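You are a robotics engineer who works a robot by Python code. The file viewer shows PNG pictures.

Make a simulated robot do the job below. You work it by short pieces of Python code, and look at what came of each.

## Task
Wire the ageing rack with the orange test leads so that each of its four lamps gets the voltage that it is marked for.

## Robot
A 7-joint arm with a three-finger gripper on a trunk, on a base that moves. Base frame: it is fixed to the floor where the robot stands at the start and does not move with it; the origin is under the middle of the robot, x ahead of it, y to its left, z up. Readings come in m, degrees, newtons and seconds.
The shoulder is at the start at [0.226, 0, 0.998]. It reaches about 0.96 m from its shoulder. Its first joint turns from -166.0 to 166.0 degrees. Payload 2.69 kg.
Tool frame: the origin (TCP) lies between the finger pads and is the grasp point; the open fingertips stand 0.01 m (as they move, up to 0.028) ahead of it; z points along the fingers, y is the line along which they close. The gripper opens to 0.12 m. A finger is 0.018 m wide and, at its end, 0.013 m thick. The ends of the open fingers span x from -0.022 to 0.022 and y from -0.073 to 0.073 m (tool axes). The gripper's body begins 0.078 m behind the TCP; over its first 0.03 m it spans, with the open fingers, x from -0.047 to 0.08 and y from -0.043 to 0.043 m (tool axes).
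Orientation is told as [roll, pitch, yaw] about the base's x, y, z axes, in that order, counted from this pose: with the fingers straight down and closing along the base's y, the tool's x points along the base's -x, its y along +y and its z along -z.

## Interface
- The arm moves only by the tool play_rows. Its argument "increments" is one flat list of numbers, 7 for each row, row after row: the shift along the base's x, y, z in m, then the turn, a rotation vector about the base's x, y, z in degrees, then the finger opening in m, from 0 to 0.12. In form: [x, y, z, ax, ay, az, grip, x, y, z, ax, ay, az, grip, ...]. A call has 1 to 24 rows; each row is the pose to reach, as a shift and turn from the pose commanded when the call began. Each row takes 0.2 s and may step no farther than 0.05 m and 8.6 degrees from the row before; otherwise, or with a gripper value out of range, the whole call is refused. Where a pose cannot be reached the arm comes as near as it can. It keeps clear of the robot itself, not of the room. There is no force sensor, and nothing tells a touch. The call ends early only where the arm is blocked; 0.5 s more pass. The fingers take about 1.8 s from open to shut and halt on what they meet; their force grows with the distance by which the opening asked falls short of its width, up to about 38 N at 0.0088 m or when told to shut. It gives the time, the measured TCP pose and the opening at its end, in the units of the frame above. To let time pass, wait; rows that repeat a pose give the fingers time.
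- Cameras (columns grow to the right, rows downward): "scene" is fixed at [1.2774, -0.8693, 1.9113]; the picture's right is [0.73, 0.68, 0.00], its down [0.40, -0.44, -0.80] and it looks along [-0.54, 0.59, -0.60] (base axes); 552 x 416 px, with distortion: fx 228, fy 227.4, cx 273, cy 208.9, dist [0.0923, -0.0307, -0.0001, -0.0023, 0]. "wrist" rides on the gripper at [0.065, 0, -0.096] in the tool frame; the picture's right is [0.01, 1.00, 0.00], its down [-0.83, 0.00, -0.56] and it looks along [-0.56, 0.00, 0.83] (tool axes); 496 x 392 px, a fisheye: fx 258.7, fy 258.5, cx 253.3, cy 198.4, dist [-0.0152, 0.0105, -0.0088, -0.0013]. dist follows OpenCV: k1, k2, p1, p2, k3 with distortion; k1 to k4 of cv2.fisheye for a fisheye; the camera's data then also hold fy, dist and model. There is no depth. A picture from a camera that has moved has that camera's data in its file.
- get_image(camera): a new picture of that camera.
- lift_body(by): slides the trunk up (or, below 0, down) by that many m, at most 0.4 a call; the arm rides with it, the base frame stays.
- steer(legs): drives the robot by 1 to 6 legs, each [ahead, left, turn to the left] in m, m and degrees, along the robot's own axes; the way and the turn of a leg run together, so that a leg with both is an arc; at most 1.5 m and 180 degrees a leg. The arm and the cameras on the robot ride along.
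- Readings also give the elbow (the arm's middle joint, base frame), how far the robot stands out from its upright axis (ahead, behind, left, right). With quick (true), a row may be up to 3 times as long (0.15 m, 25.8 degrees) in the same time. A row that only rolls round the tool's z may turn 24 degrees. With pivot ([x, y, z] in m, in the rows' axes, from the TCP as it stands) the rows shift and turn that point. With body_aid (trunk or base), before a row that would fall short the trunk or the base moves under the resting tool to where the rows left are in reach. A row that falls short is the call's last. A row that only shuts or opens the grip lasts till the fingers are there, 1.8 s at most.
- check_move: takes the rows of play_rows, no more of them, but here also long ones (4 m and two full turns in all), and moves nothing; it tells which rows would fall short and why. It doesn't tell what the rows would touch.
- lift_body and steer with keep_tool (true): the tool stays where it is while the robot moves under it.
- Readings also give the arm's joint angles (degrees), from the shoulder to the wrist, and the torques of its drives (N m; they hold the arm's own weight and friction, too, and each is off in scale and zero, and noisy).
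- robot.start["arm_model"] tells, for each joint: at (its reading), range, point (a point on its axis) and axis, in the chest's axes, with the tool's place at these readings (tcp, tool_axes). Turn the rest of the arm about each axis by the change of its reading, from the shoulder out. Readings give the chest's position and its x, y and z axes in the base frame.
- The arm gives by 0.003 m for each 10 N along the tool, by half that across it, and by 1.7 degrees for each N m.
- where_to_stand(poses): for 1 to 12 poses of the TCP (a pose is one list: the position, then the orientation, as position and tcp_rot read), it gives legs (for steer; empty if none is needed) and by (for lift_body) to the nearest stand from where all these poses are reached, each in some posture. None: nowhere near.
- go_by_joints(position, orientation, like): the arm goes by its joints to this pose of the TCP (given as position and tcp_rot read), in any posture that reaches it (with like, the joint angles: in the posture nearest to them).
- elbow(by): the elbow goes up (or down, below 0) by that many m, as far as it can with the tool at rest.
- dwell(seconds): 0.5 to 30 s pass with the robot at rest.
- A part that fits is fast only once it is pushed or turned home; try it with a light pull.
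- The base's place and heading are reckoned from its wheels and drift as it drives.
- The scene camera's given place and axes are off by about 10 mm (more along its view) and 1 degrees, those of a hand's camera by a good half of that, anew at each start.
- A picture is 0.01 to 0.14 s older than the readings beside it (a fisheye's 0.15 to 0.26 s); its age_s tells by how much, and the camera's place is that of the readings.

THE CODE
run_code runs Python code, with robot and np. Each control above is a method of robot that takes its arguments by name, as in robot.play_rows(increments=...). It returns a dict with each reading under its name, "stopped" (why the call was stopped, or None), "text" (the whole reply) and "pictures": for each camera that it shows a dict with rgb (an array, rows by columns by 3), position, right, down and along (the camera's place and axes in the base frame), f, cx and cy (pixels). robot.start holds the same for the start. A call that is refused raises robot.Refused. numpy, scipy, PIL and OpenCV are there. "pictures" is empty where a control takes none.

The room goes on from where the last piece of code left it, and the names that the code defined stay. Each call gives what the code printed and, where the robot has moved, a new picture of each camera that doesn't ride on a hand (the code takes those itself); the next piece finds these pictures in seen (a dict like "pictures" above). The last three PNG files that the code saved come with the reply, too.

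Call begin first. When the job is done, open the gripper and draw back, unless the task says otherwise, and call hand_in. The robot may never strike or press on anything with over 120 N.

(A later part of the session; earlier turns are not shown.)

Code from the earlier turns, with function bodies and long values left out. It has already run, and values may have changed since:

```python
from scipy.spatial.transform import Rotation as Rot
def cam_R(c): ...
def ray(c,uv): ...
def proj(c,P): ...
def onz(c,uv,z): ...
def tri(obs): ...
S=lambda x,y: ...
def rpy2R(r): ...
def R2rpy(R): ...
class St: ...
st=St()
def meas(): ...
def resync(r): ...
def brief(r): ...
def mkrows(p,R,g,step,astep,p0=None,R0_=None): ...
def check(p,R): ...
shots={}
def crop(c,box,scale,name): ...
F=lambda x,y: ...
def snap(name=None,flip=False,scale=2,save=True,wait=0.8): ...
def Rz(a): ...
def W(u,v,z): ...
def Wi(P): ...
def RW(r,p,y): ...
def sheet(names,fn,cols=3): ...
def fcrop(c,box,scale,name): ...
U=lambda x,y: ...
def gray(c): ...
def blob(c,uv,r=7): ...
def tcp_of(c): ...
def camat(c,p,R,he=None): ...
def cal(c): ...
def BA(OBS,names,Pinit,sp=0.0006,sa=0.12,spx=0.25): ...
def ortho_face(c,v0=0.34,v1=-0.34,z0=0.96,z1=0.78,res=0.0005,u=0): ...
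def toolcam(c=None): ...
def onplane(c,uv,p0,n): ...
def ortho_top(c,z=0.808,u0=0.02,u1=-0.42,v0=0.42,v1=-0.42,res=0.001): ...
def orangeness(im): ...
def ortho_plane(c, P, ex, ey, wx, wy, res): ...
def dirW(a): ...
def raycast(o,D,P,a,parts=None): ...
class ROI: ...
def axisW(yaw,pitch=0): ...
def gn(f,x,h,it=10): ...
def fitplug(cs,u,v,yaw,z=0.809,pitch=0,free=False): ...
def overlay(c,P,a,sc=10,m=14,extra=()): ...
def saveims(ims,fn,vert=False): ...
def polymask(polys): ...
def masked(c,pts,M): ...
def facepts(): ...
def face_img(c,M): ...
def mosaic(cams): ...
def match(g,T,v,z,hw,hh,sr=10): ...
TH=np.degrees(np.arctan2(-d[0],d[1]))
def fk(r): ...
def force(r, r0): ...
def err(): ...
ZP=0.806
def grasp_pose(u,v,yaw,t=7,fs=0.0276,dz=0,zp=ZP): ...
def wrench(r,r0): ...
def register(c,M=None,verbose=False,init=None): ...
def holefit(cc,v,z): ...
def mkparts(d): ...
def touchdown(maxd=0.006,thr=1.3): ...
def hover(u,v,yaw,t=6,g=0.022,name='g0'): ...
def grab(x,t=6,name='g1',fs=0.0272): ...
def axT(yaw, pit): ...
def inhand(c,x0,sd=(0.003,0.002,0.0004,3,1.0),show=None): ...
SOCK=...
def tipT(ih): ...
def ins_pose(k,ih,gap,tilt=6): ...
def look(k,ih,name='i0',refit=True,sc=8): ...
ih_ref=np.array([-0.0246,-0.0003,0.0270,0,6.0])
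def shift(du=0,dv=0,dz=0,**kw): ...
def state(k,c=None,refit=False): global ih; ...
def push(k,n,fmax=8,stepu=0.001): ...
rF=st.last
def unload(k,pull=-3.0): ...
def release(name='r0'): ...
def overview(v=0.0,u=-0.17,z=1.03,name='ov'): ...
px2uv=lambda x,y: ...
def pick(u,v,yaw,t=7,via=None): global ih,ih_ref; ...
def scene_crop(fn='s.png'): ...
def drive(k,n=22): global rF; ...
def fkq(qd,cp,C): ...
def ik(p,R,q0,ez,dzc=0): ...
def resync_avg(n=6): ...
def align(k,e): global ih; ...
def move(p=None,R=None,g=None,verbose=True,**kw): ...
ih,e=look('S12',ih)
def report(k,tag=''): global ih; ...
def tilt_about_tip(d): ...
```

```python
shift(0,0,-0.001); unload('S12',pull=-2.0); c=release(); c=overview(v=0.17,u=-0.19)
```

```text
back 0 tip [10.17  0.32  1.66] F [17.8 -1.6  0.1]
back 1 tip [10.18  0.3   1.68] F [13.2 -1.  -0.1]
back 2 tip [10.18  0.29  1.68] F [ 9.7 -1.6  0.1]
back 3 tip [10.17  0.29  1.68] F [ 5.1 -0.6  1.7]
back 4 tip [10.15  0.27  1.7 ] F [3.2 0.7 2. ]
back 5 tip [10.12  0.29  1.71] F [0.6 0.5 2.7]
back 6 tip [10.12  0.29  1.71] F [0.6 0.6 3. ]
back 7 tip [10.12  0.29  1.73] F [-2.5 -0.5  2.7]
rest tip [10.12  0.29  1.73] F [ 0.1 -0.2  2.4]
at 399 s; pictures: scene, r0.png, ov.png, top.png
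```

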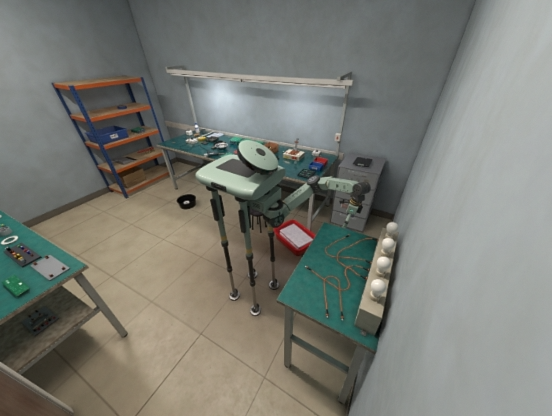

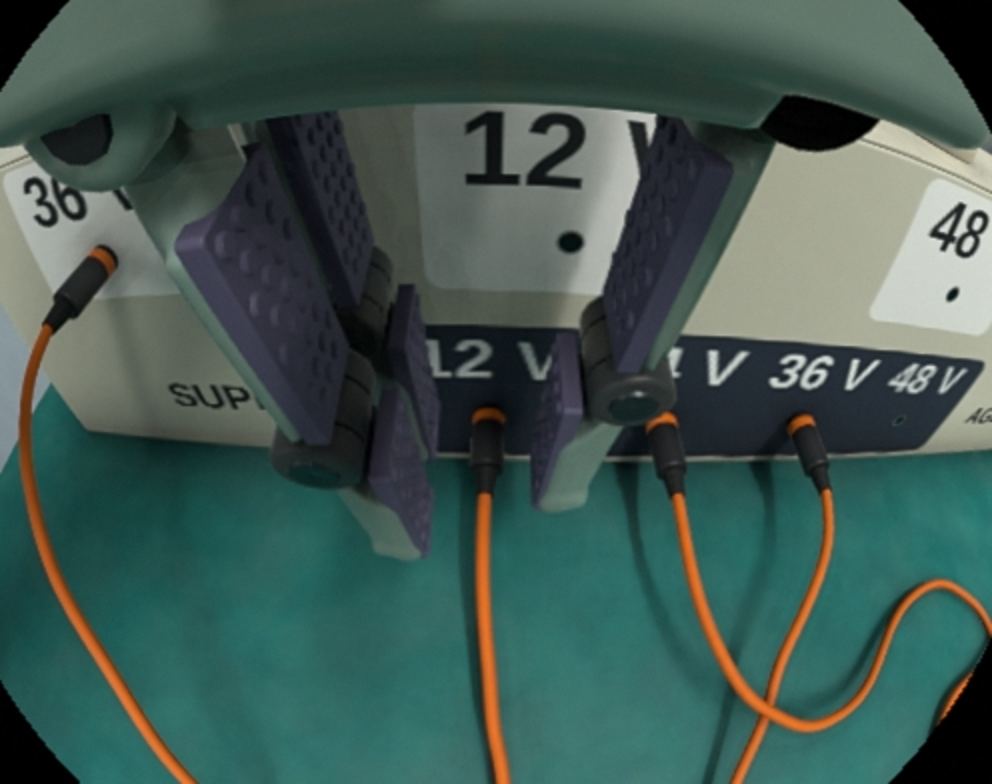

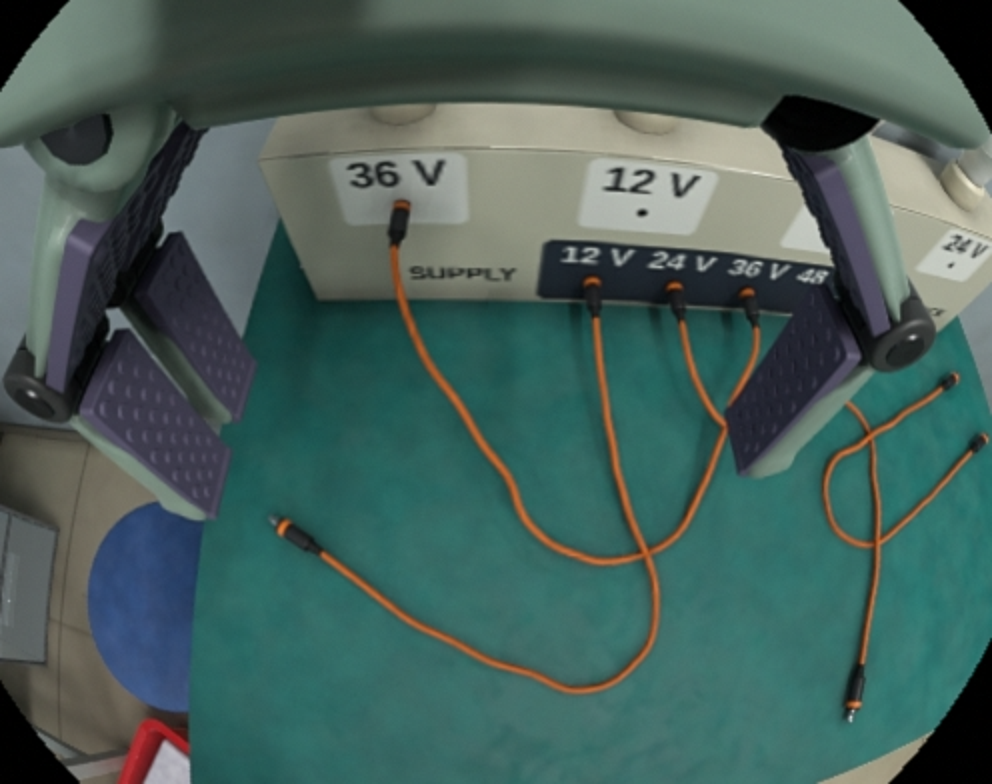

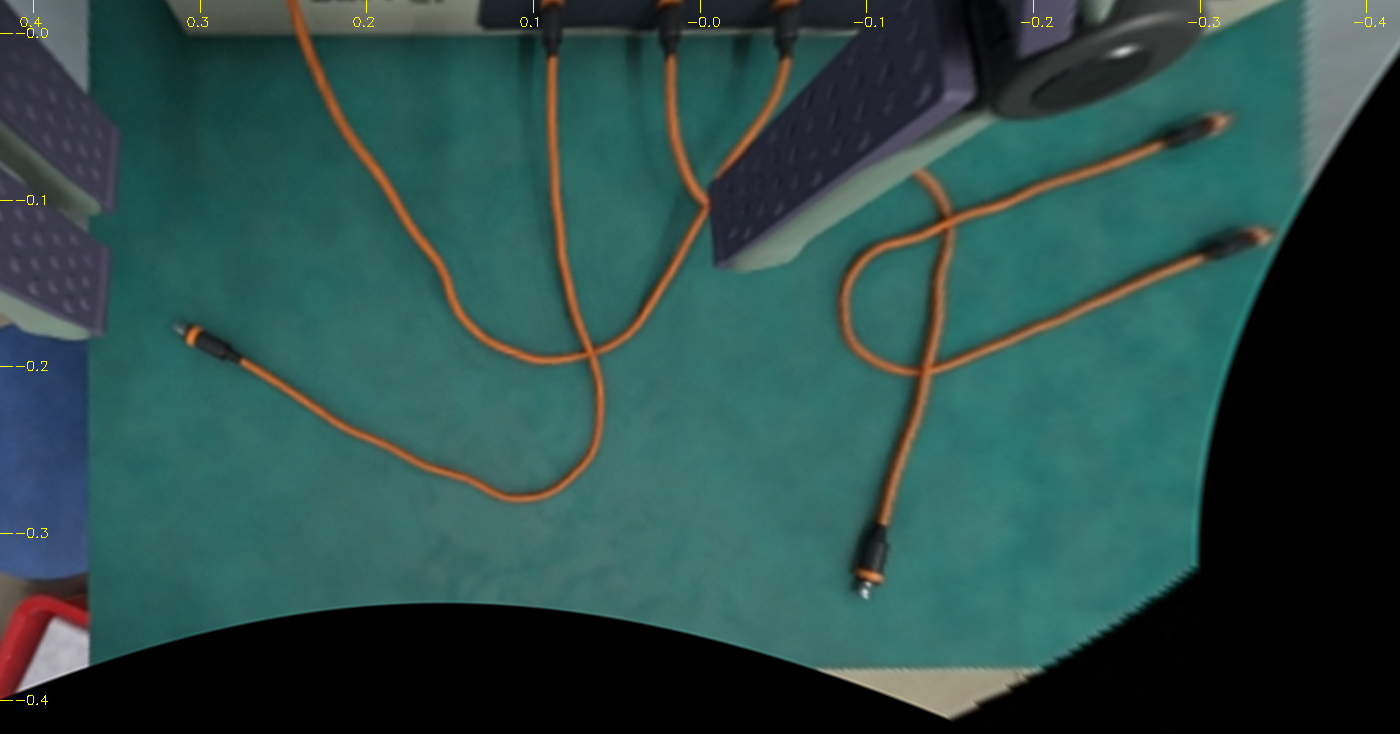

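```python
x,e=fitplug([cal(shots['ov'])],*px2uv(187,333),62,z=ZP); print(x,e)
move(W(-0.21,0.27,0.94),RW(0,-7,x[2]),g=0.022)
pick(*x[:3],t=7.5)
```

```text
[-0.1798  0.3062 62.0499  0.806   0.    ] 7.2928843
t 401.4 pos [0.8388, 0.3197, 0.9399] rot [-0.1, -6.8, 74.7] open 0.0216 stop None q [-87.5, 111.7, 78.3, 104.5, 72.8, 94.5, 94.8]
plug [-0.1803  0.3061 61.9558  0.806   0.    ] 7.613005
touch after 0.0028 [ 1.1 -1.6 -2.5] z 0.830640587485934
opening 0.0116
ref [-0.0238 -0.0004  0.0282  0.      7.5   ]
inhand [-24.62  -0.71  27.84] [-1.04  6.35] tip [-33.76  -0.88  28.85] e 0.21
0.0116
inhand [-24.72  -0.85  28.24] [-1.18  6.93] tip [-33.85  -1.04  29.35] e 0.24
at 414 s; pictures: scene, g1.png, g2.png, z1.png
```

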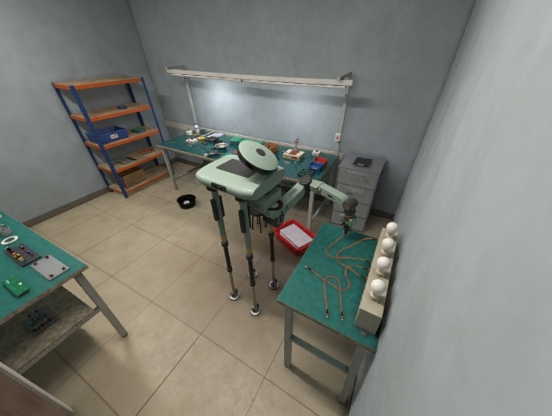

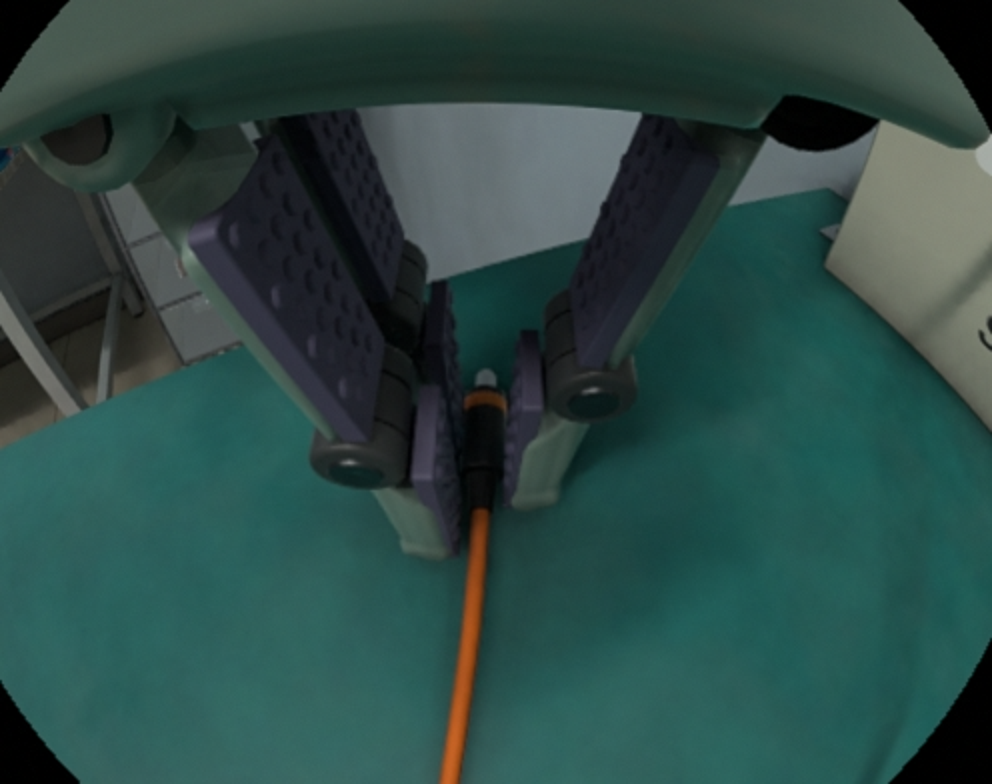

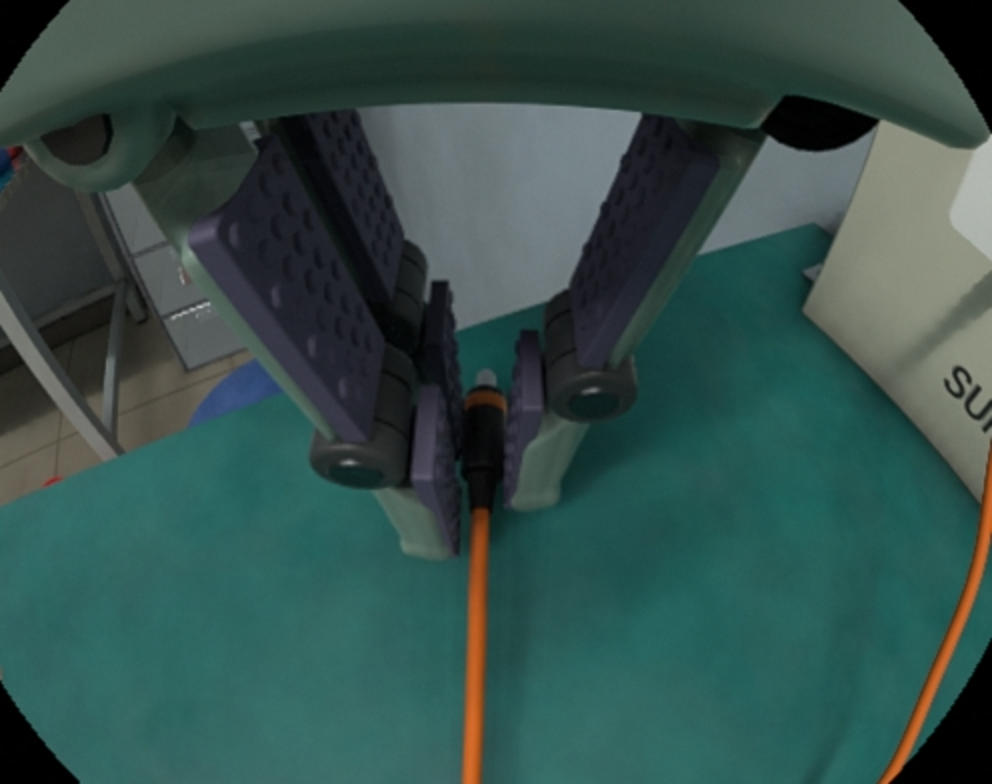

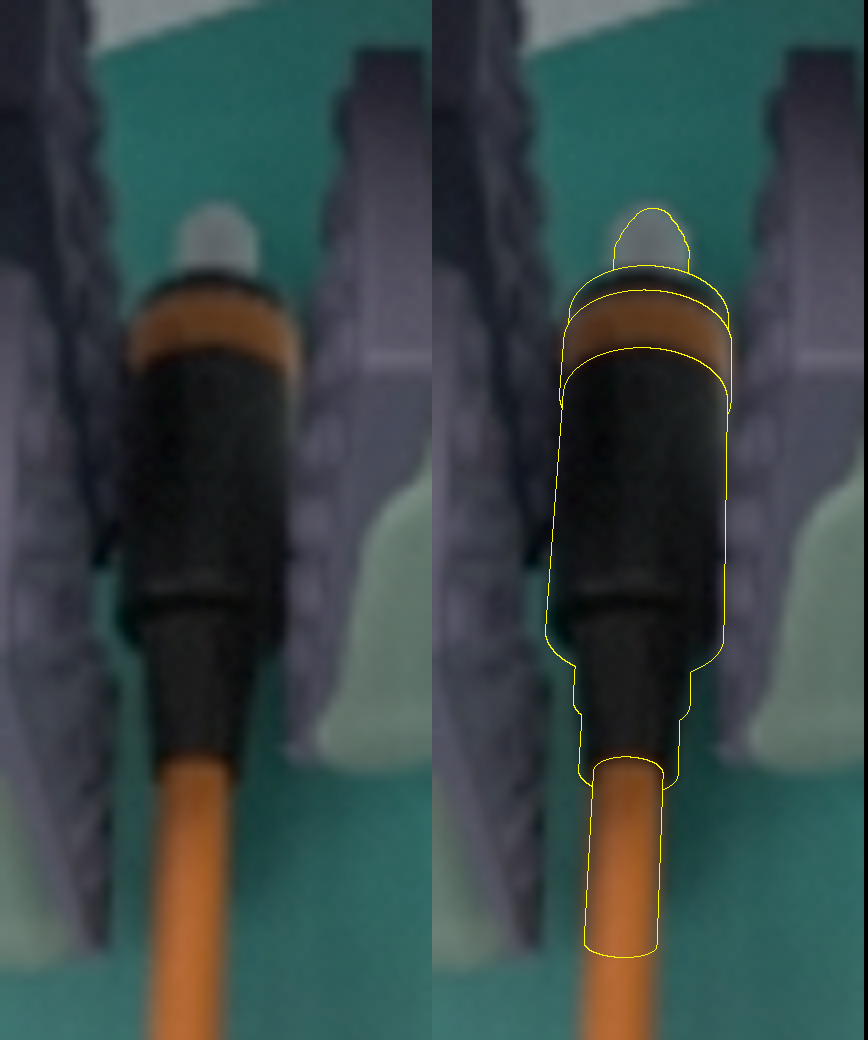

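```python
move(W(-0.19,0.25,0.91),RW(0,-7.5,50),step=0.012,astep=4,verbose=False)
move(W(-0.16,0.16,0.935),RW(0,-7.5,25),step=0.012,astep=4,verbose=False)
move(W(-0.11,0.085,0.935),RW(0,-7.5,3),step=0.012,astep=4,verbose=False)
move(*ins_pose('L12',ih,0.035,7.5),step=0.012,astep=4,verbose=False)
move(*ins_pose('L12',ih,0.015,7.5),step=0.01)
ih,e=look('L12',ih); scene_crop()
```

```text
t 421.5 pos [1.0342, 0.1619, 0.929] rot [-0.3, -7.2, 13.6] open 0.0116 stop None q [-52.4, 106.6, 81.8, 85.3, 78.2, 93.4, 140.8]
reg n 50 rms 0.1 tcp [-52.73  75.5  929.29] -cmd [-0.33  0.23 -0.83] [-0.4   0.3   0.15] -read [-0.17 -0.01 -0.62]
inhand [-24.65  -0.48  27.93] [-0.42  6.3 ] tip [-33.8   -0.55  28.94] e 0.25
tip-socket mm [-15.57   0.65  -0.63] yaw 0.9 pitch 0.9
at 422 s; pictures: scene, i0.png, z1.png, s.png
```

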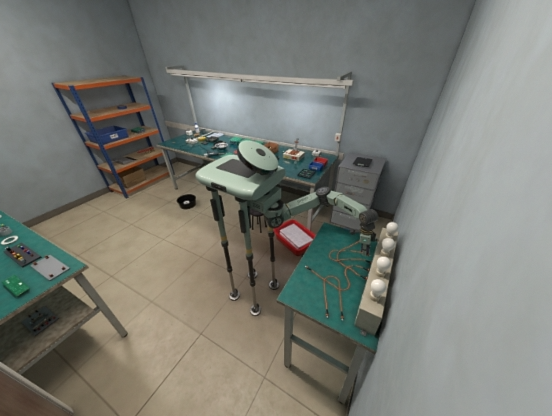

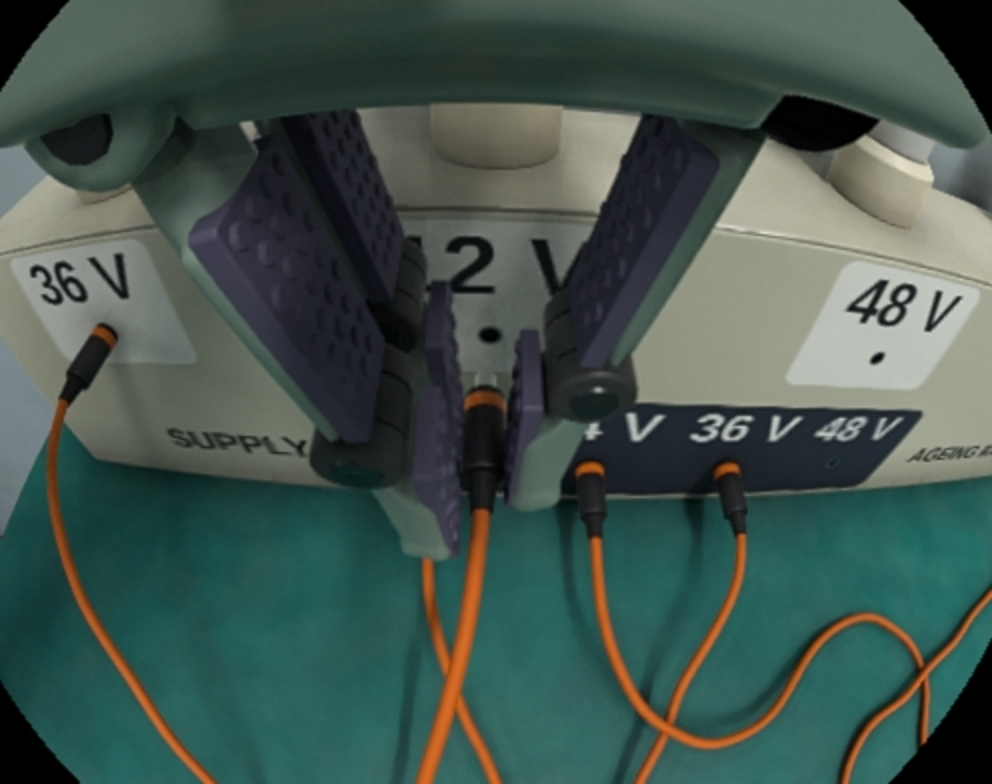

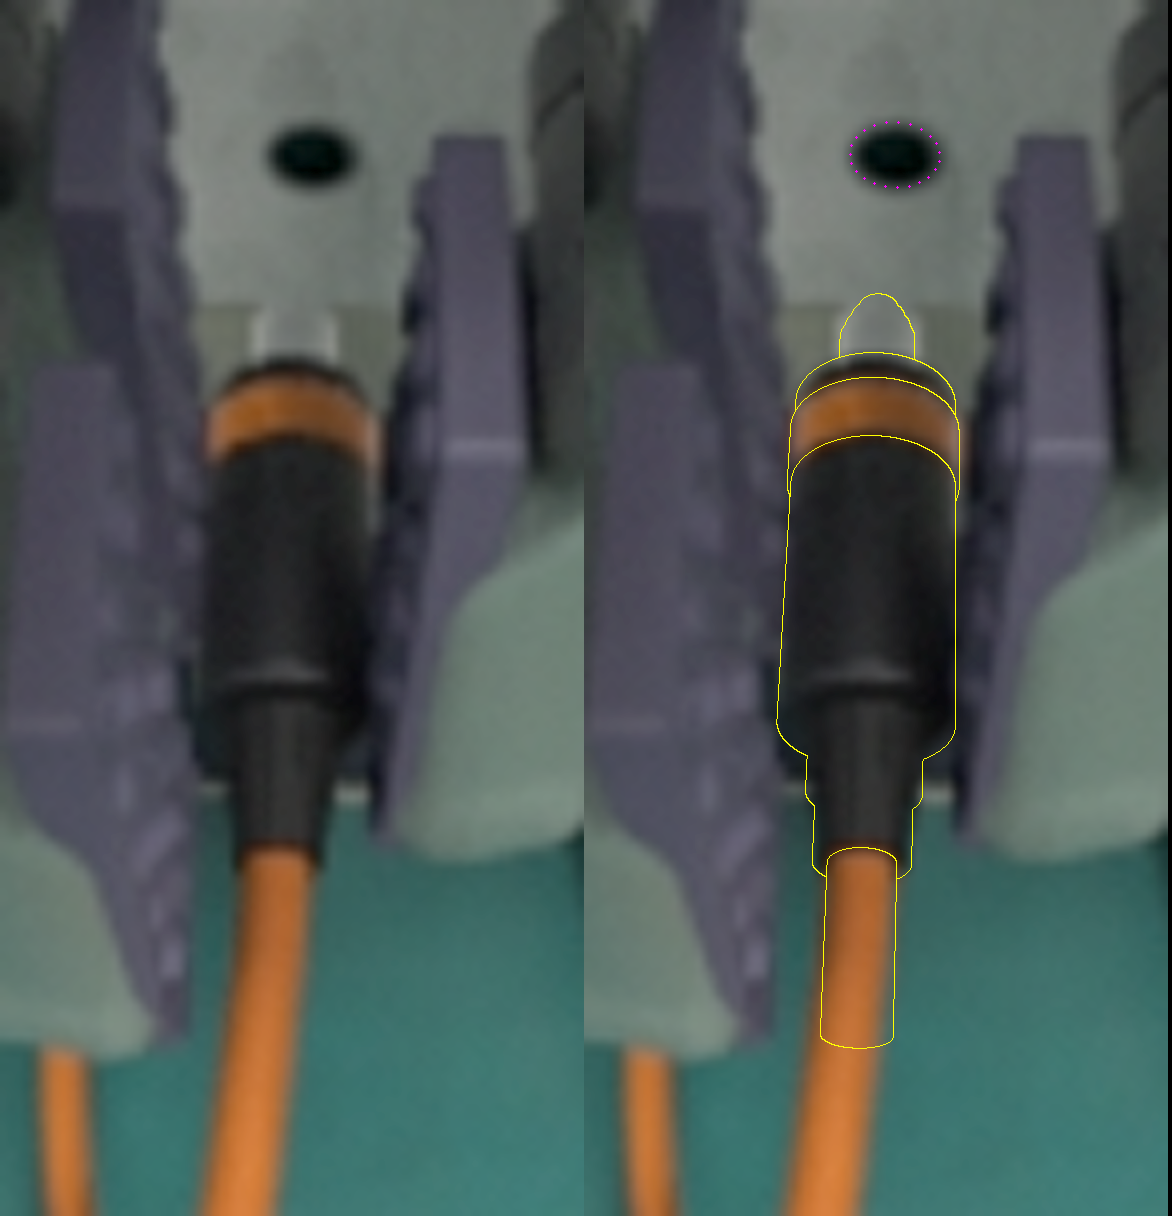

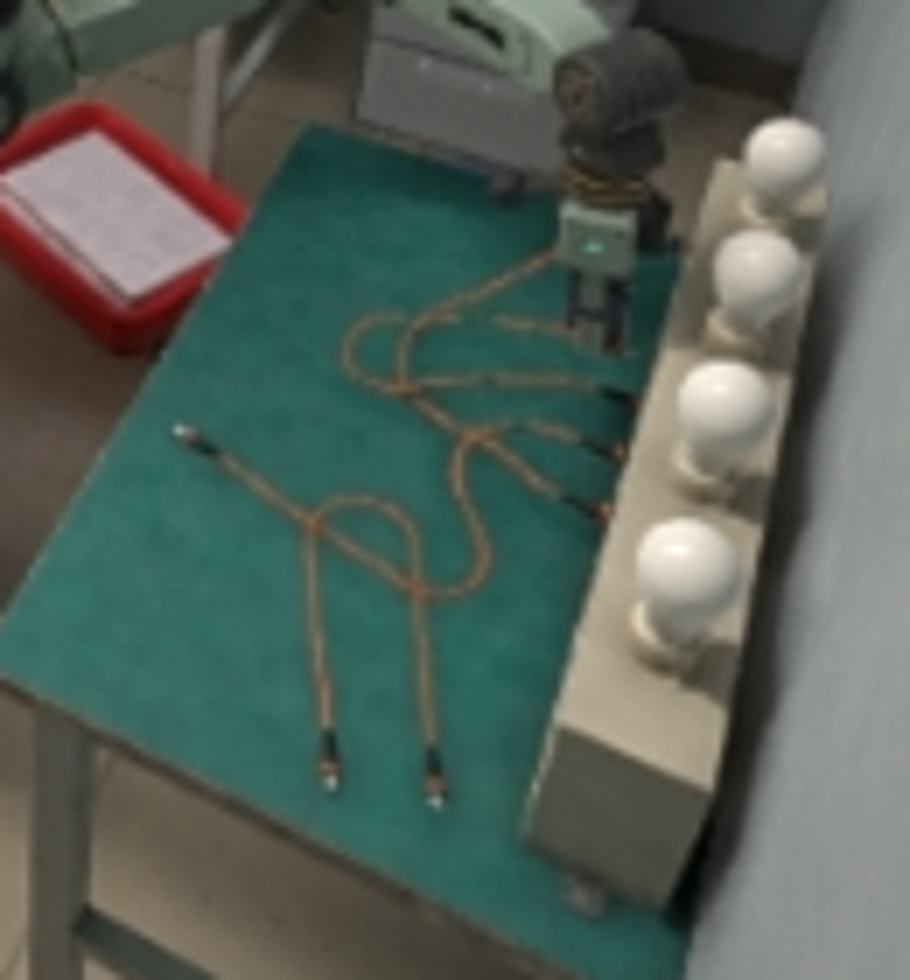

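```python
def drive(k,n=22):
    global rF
    st.last=robot.dwell(seconds=0.5); rF=st.last; pit0=None
    for i in range(n):
        shift(0.001); c=snap(wait=0.5); p,R=register(c)['T']; e=(Wi(p+R@tipT(ih))-[0,*SOCK[k]])*1000; f=force(st.last,rF)
        pit=(Rot.from_matrix(R@st.R.T).as_rotvec(degrees=True)@Rz(TH))[1]; pit0=pit if pit0 is None else pit0
        print(i,'tip',np.round(e,2),'F',np.round(f,1),'dpitch',round(pit-pit0,2),'z',round(p[2]*1000,1))
        if e[0]<1.5 and f[0]>6: print('blocked at the mouth'); return False
        if pit-pit0<-0.5: print('hand tips back'); return False
        if np.linalg.norm(f)>18.0: break
    return e[0]>8.6
e=align('L12',e); ok=drive('L12'); print(ok)
_,e=look('L12',ih)
```

```text
reg n 47 rms 0.1 tcp [-40.69  75.81 930.92] -cmd [-0.85  1.19  0.18] [-0.4   0.29  0.14] -read [-0.85 -0.29  0.29]
inhand [-24.76  -0.57  28.14] [-0.39  6.34] tip [-33.9   -0.63  29.15] e 0.22
tip-socket mm [-3.39  0.87  0.81] yaw 0.9 pitch 0.9
reg n 47 rms 0.11 tcp [-39.3   75.47 929.85] -cmd [-0.36  1.46 -0.32] [-0.4   0.32  0.13] -read [-0.29  0.02 -0.19]
inhand [-24.85  -0.55  28.21] [-0.31  6.18] tip [-33.99  -0.6   29.2 ] e 0.21
tip-socket mm [-1.92  0.56 -0.32] yaw 1.0 pitch 1.0
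0 tip [-1.37 -0.28 -0.43] F [-0.2 -0.1  0.1] dpitch 0.0 z 929.7
1 tip [-0.51  0.21 -0.56] F [-0.6 -0.1  0.4] dpitch -0.01 z 929.6
2 tip [-0.   -0.66  0.42] F [-0.3  0.   0.1] dpitch -0.0 z 930.6
3 tip [ 0.96 -0.26  0.26] F [ 1.6 -2.  -1.5] dpitch -0.07 z 930.4
4 tip [ 1.83 -0.27  0.28] F [ 1.8 -1.7 -0.2] dpitch 0.07 z 930.5
5 tip [ 2.76 -0.23  0.3 ] F [ 3.2 -1.4  0.1] dpitch 0.18 z 930.6
6 tip [ 3.96 -0.17  0.3 ] F [ 5.2 -1.8  0.2] dpitch 0.28 z 930.6
7 tip [ 3.96 -0.17  0.3 ] F [ 5.  -1.7  0.2] dpitch 0.28 z 930.6
8 tip [ 4.77 -0.19  0.28] F [ 7.6 -2.1  0.5] dpitch 0.46 z 930.7
9 tip [ 5.04 -0.16  0.28] F [ 8.5 -2.2  0.5] dpitch 0.51 z 930.8
10 tip [ 5.57 -0.2   0.29] F [10.3 -1.9  0.6] dpitch 0.62 z 930.9
11 tip [ 6.04 -0.16  0.25] F [12.5 -3.3  0.5] dpitch 0.72 z 930.9
12 tip [ 7.7  -0.16  0.19] F [ 9.9 -3.3  0.7] dpitch 0.62 z 930.8
13 tip [ 9.08 -0.13  0.1 ] F [ 9.2 -2.5  0.8] dpitch 0.58 z 930.6
14 tip [ 9.77 -0.16  0.04] F [11.9 -2.9  1.2] dpitch 0.69 z 930.6
15 tip [ 9.79 -0.12  0.02] F [14.5 -3.3  1. ] dpitch 0.8 z 930.7
16 tip [ 9.79 -0.11  0.02] F [14.3 -3.2  1. ] dpitch 0.8 z 930.7
17 tip [ 9.81 -0.08 -0.03] F [19.1 -3.9  1. ] dpitch 1.01 z 930.8
True
reg n 43 rms 0.1 tcp [-27.13  74.63 930.77] -cmd [-5.61  1.01  0.38] [-0.17  1.33  0.3 ] -read [-0.95 -1.22  0.05]
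inhand [-24.69  -0.44  28.67] [-0.14  8.3 ] tip [-33.79  -0.46  30.  ] e 0.22
tip-socket mm [ 9.7   0.05 -0.86] yaw 1.3 pitch -2.1
at 444 s; pictures: scene, i0.png, z1.png
```

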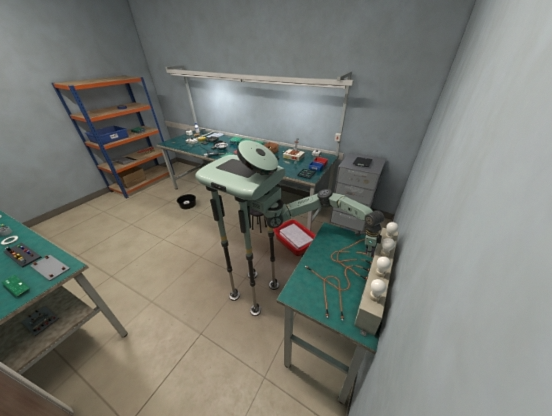

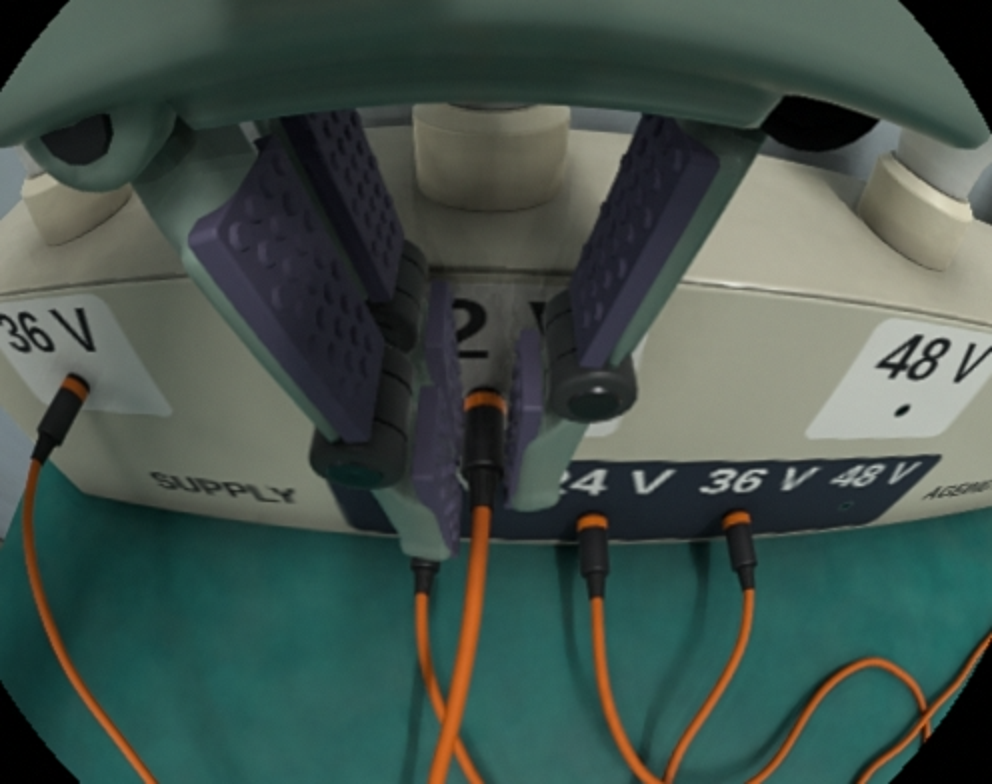

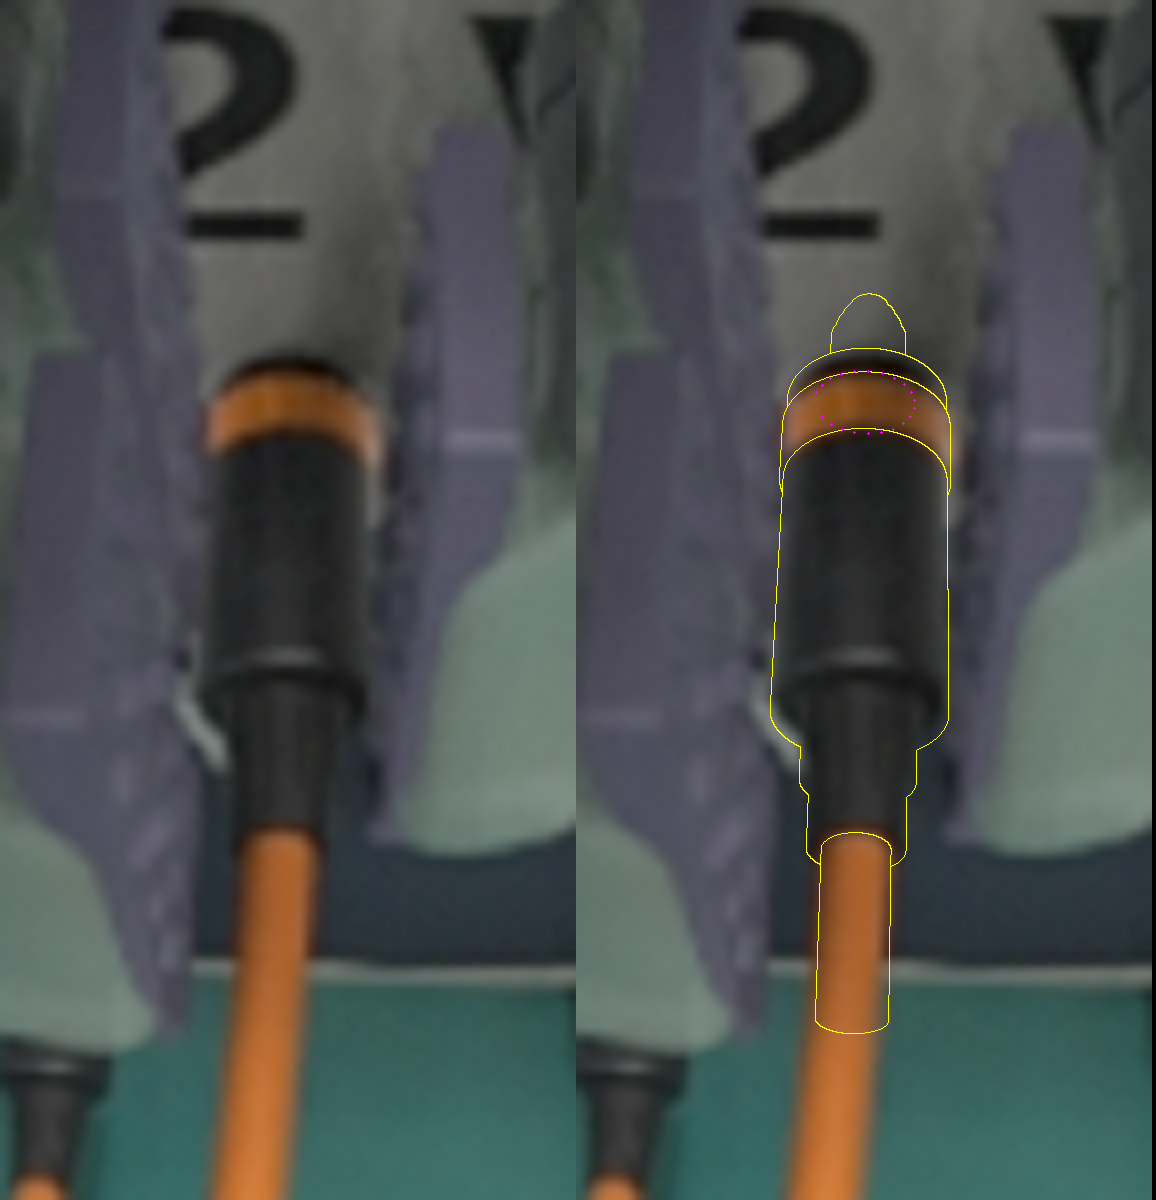

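```python
unload('L12',pull=-2.0); c=release()
move(W(-0.14,0.05,1.0),verbose=False)
move(W(-0.30,-0.12,1.02),RW(0,-10,0),g=0.03)
q=list(st.last['joint angles']); like=q[:4]+[q[4]-180,-q[5],q[6]-180]; print(like)
try:
    r=robot.go_by_joints(position=[float(x) for x in st.p],orientation=[float(x) for x in R2rpy(st.R)],like=like); st.last=r; print(r['text'])
except robot.Refused as ex: print('refused',ex)
```

```text
back 0 tip [ 9.81 -0.07 -0.05] F [19.  -3.8  1. ]
back 1 tip [ 9.83 -0.16 -0.01] F [15.  -3.3 -0.4]
back 2 tip [ 9.83 -0.16 -0.02] F [14.9 -3.4 -0.3]
back 3 tip [ 9.83 -0.09  0.  ] F [ 9.9 -3.  -0.6]
back 4 tip [ 9.84 -0.09 -0.02] F [ 9.9 -2.9 -0.5]
back 5 tip [ 9.84 -0.1  -0.01] F [ 5.  -2.1  0.7]
back 6 tip [ 9.84 -0.09  0.  ] F [ 0.2 -0.8  1. ]
back 7 tip [ 9.84 -0.05 -0.01] F [-2.8 -1.   0.6]
rest tip [ 9.84 -0.07 -0.01] F [ 1.  -2.3  0.7]
t 458.7 pos [0.8322, -0.081, 1.0187] rot [-0.2, -10.2, 12.6] open 0.0304 stop None q [-47.0, 115.5, 57.9, 120.6, 61.4, 100.5, 93.7]
[-47.0, 115.5, 57.9, 120.6, -118.6, -100.5, -86.3]
refused it found no way there; nothing moved
at 459 s; pictures: scene, r0.png
```

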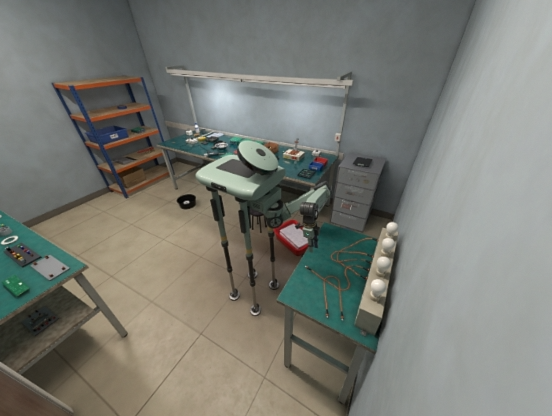

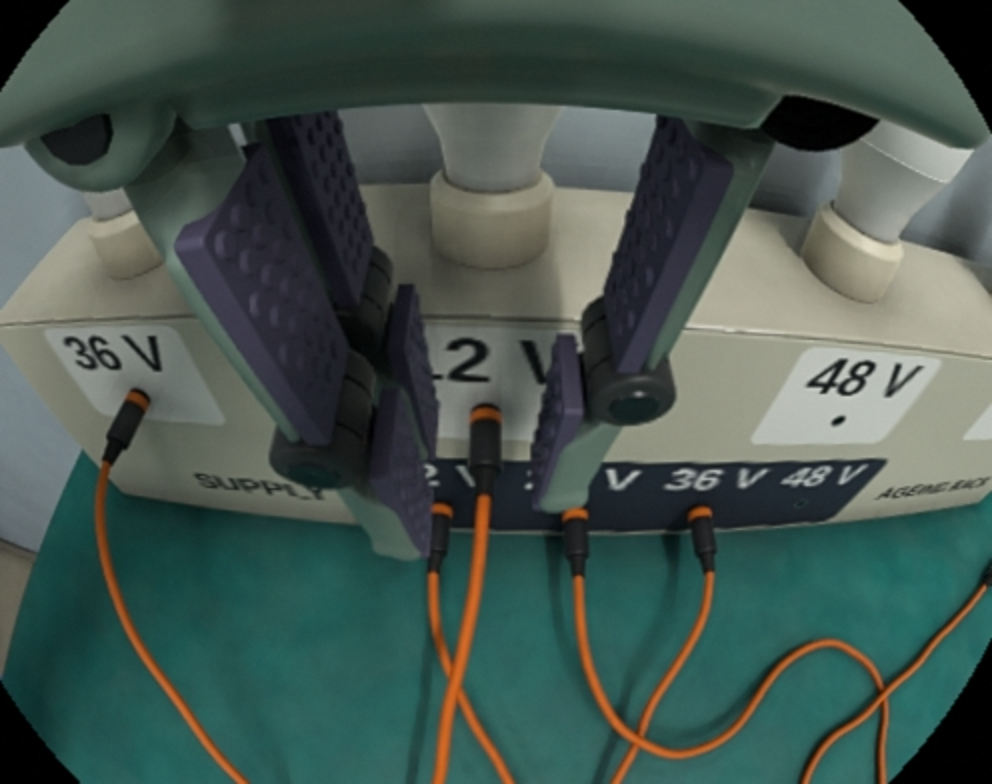

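```python
cp=np.array(st.last['chest position']); C=np.array(st.last['chest axes']).T
q=np.array(st.last['joint angles'])
for q6 in [100,75,50,20,0,-20]:
    qq=q.copy(); qq[5]=q6; p,R,el=fkq(qq,cp,C); print(q6,Wi(p),R2rpy(R),Wi(el))
```

```text
100 [-0.3007 -0.1207  1.018 ] [ -0.6899 -10.0819  12.426 ] [-0.3814  0.2298  1.1583]
75 [-0.2981 -0.2197  1.042 ] [-25.7092 -11.6423  12.7968] [-0.3814  0.2298  1.1583]
50 [-0.3037 -0.2996  1.1049] [-50.8743 -12.901   13.8116] [-0.3814  0.2298  1.1583]
20 [-0.3197 -0.3498  1.2148] [-81.228  -13.6806  15.6101] [-0.3814  0.2298  1.1583]
0 [-0.334  -0.3488  1.2953] [-101.4996  -13.6514   16.9327] [-0.3814  0.2298  1.1583]
-20 [-0.3493 -0.3201  1.3703] [-121.7438  -13.1789   18.1618] [-0.3814  0.2298  1.1583]
at 459 s; pictures: none, as the robot has not moved
```

```python
P_start,R_start=st.p.copy(),st.R.copy(); stages=[]
for q6 in [75,50,20]:
    qq=q.copy(); qq[5]=q6; p,R,el=fkq(qq,cp,C); stages.append((p,R)); move(p,R)
q2=list(st.last['joint angles']); like=q2[:4]+[q2[4]-180,-q2[5],q2[6]-180]; print(like)
try:
    r=robot.go_by_joints(position=[float(x) for x in st.p],orientation=[float(x) for x in R2rpy(st.R)],like=like); st.last=r; print(r['text'])
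except robot.Refused as ex: print('refused',ex)
```

```text
t 460.1 pos [0.8578, -0.1777, 1.0407] rot [-26.2, -11.3, 12.9] open 0.0304 stop None q [-41.7, 107.2, 54.8, 120.7, 67.5, 83.1, 89.7]
t 461.6 pos [0.8698, -0.2592, 1.1034] rot [-51.1, -12.3, 14.0] open 0.0304 stop None q [-36.4, 101.0, 51.5, 120.7, 75.5, 66.1, 85.9]
t 463.1 pos [0.8625, -0.308, 1.2168] rot [-81.4, -13.2, 15.2] open 0.0304 stop None q [-30.5, 94.2, 46.7, 120.5, 86.9, 45.6, 81.3]
[-30.5, 94.2, 46.7, 120.5, -93.1, -45.6, -98.7]
t: 468.0
position: [0.864, -0.3089, 1.2144]
tcp_rot: [-81.4, -13.4, 15.6]
opening: 0.0304
joint angles: [-43.1, 109.5, 55.9, 120.9, -108.3, -25.9, -93.2]
joint torques: [-0.06, 11.64, -5.81, -4.13, 0.29, 2.19, 0.04]
elbow: [0.7053, 0.2434, 1.1234]
trunk travel left (down, up): [-0.565, 0.048]
robot x, y, heading: [0.2557, -0.0416, 9.3]
stands out: [0.593, 0.306, 0.306, 0.397]
chest position: [0.3805, -0.0199, 0.9879]
chest axes: [[0.9872, 0.1596, -0.0001], [-0.1596, 0.9872, 0.0], [0.0001, 0.0001, 1.0]]
at 468 s; pictures: scene
```

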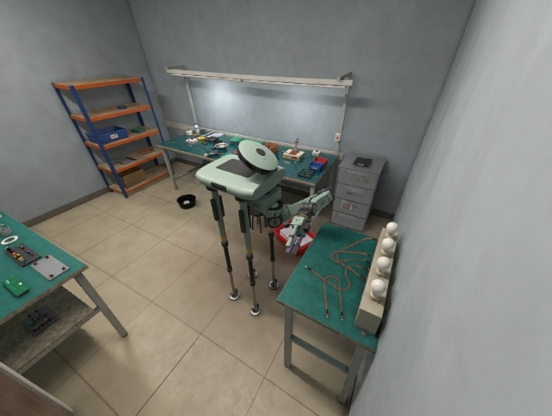

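```python
for p,R in stages[1::-1]+[(P_start,R_start)]: move(p,R)
c=overview(v=-0.16,u=-0.19); print(st.last['joint angles'],err())
for nm,pr in [('D1',grasp_pose(-0.056,-0.306,-68.3,7.5)),('D2',grasp_pose(-0.123,-0.33,-68.8,7.5)),('S48',ins_pose('S48',ih,-0.016,7.5)),('L24',ins_pose('L24',ih,-0.016,7.5)),('L48',ins_pose('L48',ih,-0.016,7.5))]:
    print(nm,check(*pr))
```

```text
t 469.7 pos [0.8683, -0.2582, 1.1056] rot [-51.1, -12.9, 13.9] open 0.0304 stop None q [-43.4, 110.0, 55.8, 120.8, -112.7, -55.4, -89.8]
t 471.3 pos [0.857, -0.1772, 1.0423] rot [-25.7, -11.7, 13.0] open 0.0304 stop None q [-43.1, 109.4, 55.5, 121.0, -113.7, -81.2, -89.6]
t 472.8 pos [0.8341, -0.0811, 1.0198] rot [-0.2, -9.8, 12.1] open 0.0304 stop None q [-45.2, 113.4, 57.3, 120.2, -117.4, -102.9, -87.1]
[-27.6, 111.4, 71.1, 85.2, -119.1, -112.1, -70.7] (array([-1.1, -1.1, -1.2]), array([-0.1,  0. , -0. ]))
D1 every row is in reach
D2 every row is in reach
S48 every row is in reach
L24 every row is in reach
L48 every row is in reach
at 476 s; pictures: scene, ov.png, top.png
```

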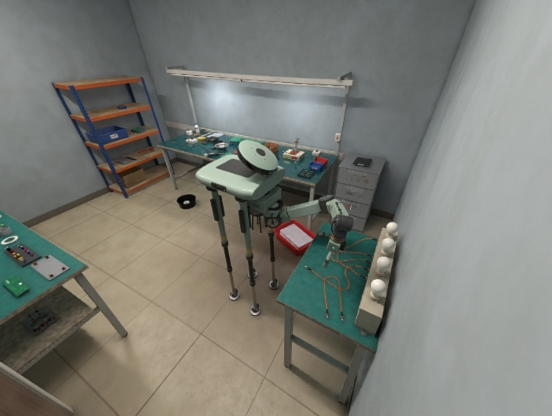

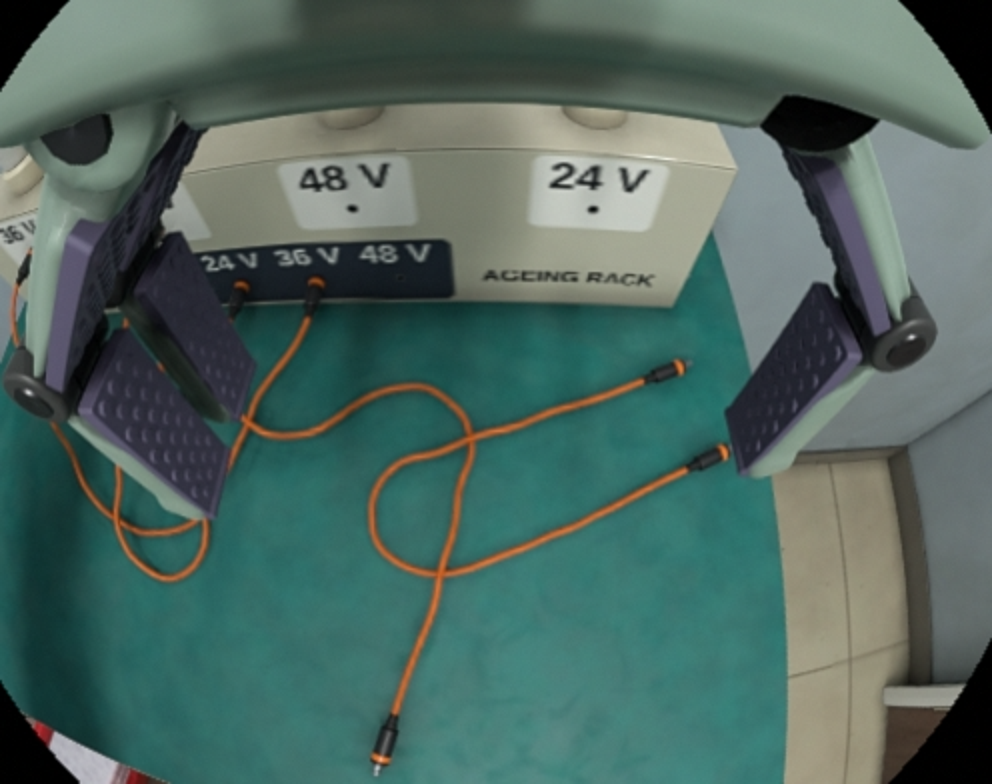

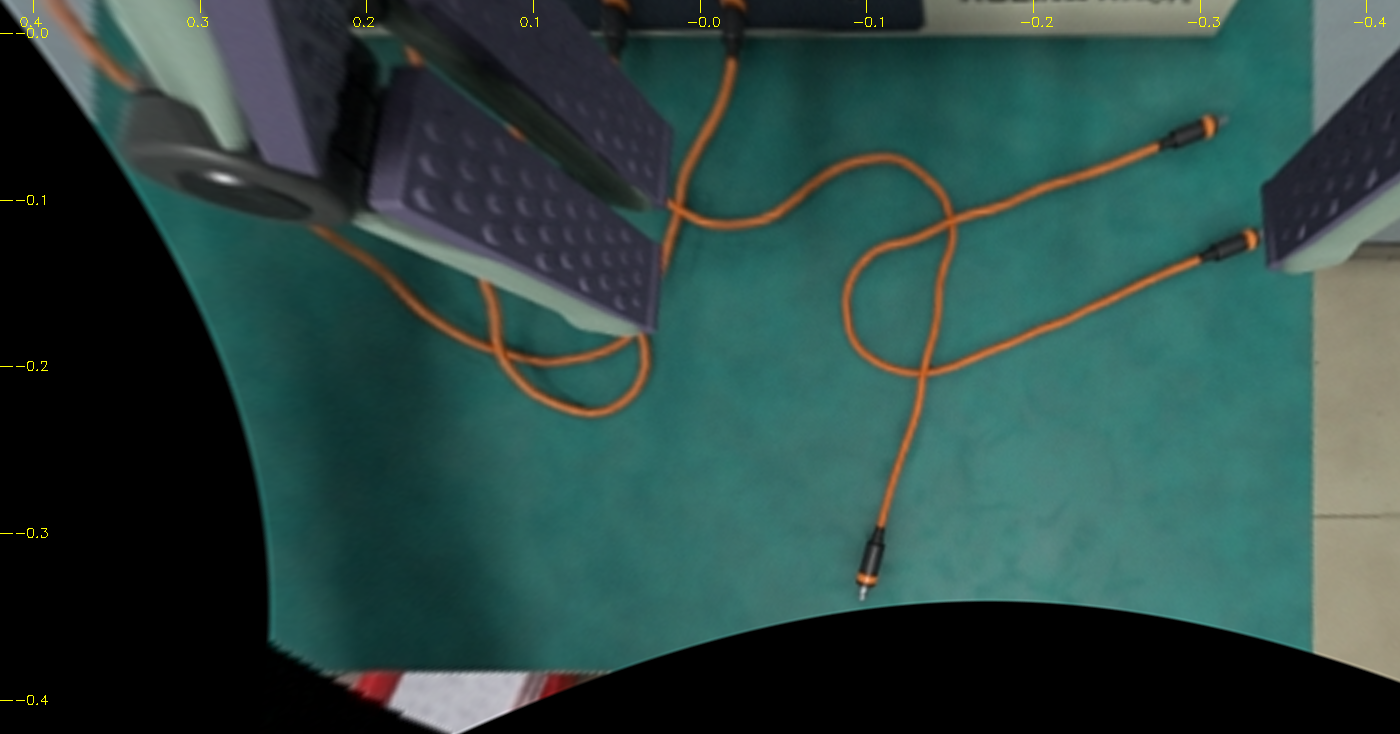

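```python
x,e=fitplug([cal(shots['ov'])],-0.056,-0.306,-68.3,z=ZP); print(x,e)
move(W(-0.11,-0.27,0.93),RW(0,-7.5,x[2]),g=0.022)
pick(*x[:3],t=7.5)
```

```text
[ -0.0555  -0.3064 -68.2121   0.806    0.    ] 8.475215
t 478.4 pos [1.0513, -0.1869, 0.9289] rot [0.0, -7.2, -56.0] open 0.0226 stop None q [-14.3, 99.6, 75.1, 78.0, -96.5, -99.1, -0.7]
plug [ -0.0562  -0.3054 -68.6848   0.806    0.    ] 13.054916
touch after 0.0035 [-0.5  0.3 -2.2] z 0.829940587485934
opening 0.0114
ref [-0.0238 -0.0004  0.0275  0.      7.5   ]
inhand [-24.03  -1.03  27.75] [-0.79  6.77] tip [-33.17  -1.16  28.84] e 0.28
0.0114
inhand [-24.07  -0.95  27.85] [-0.71  6.88] tip [-33.2   -1.07  28.95] e 0.28
at 493 s; pictures: scene, g1.png, g2.png, z1.png
```

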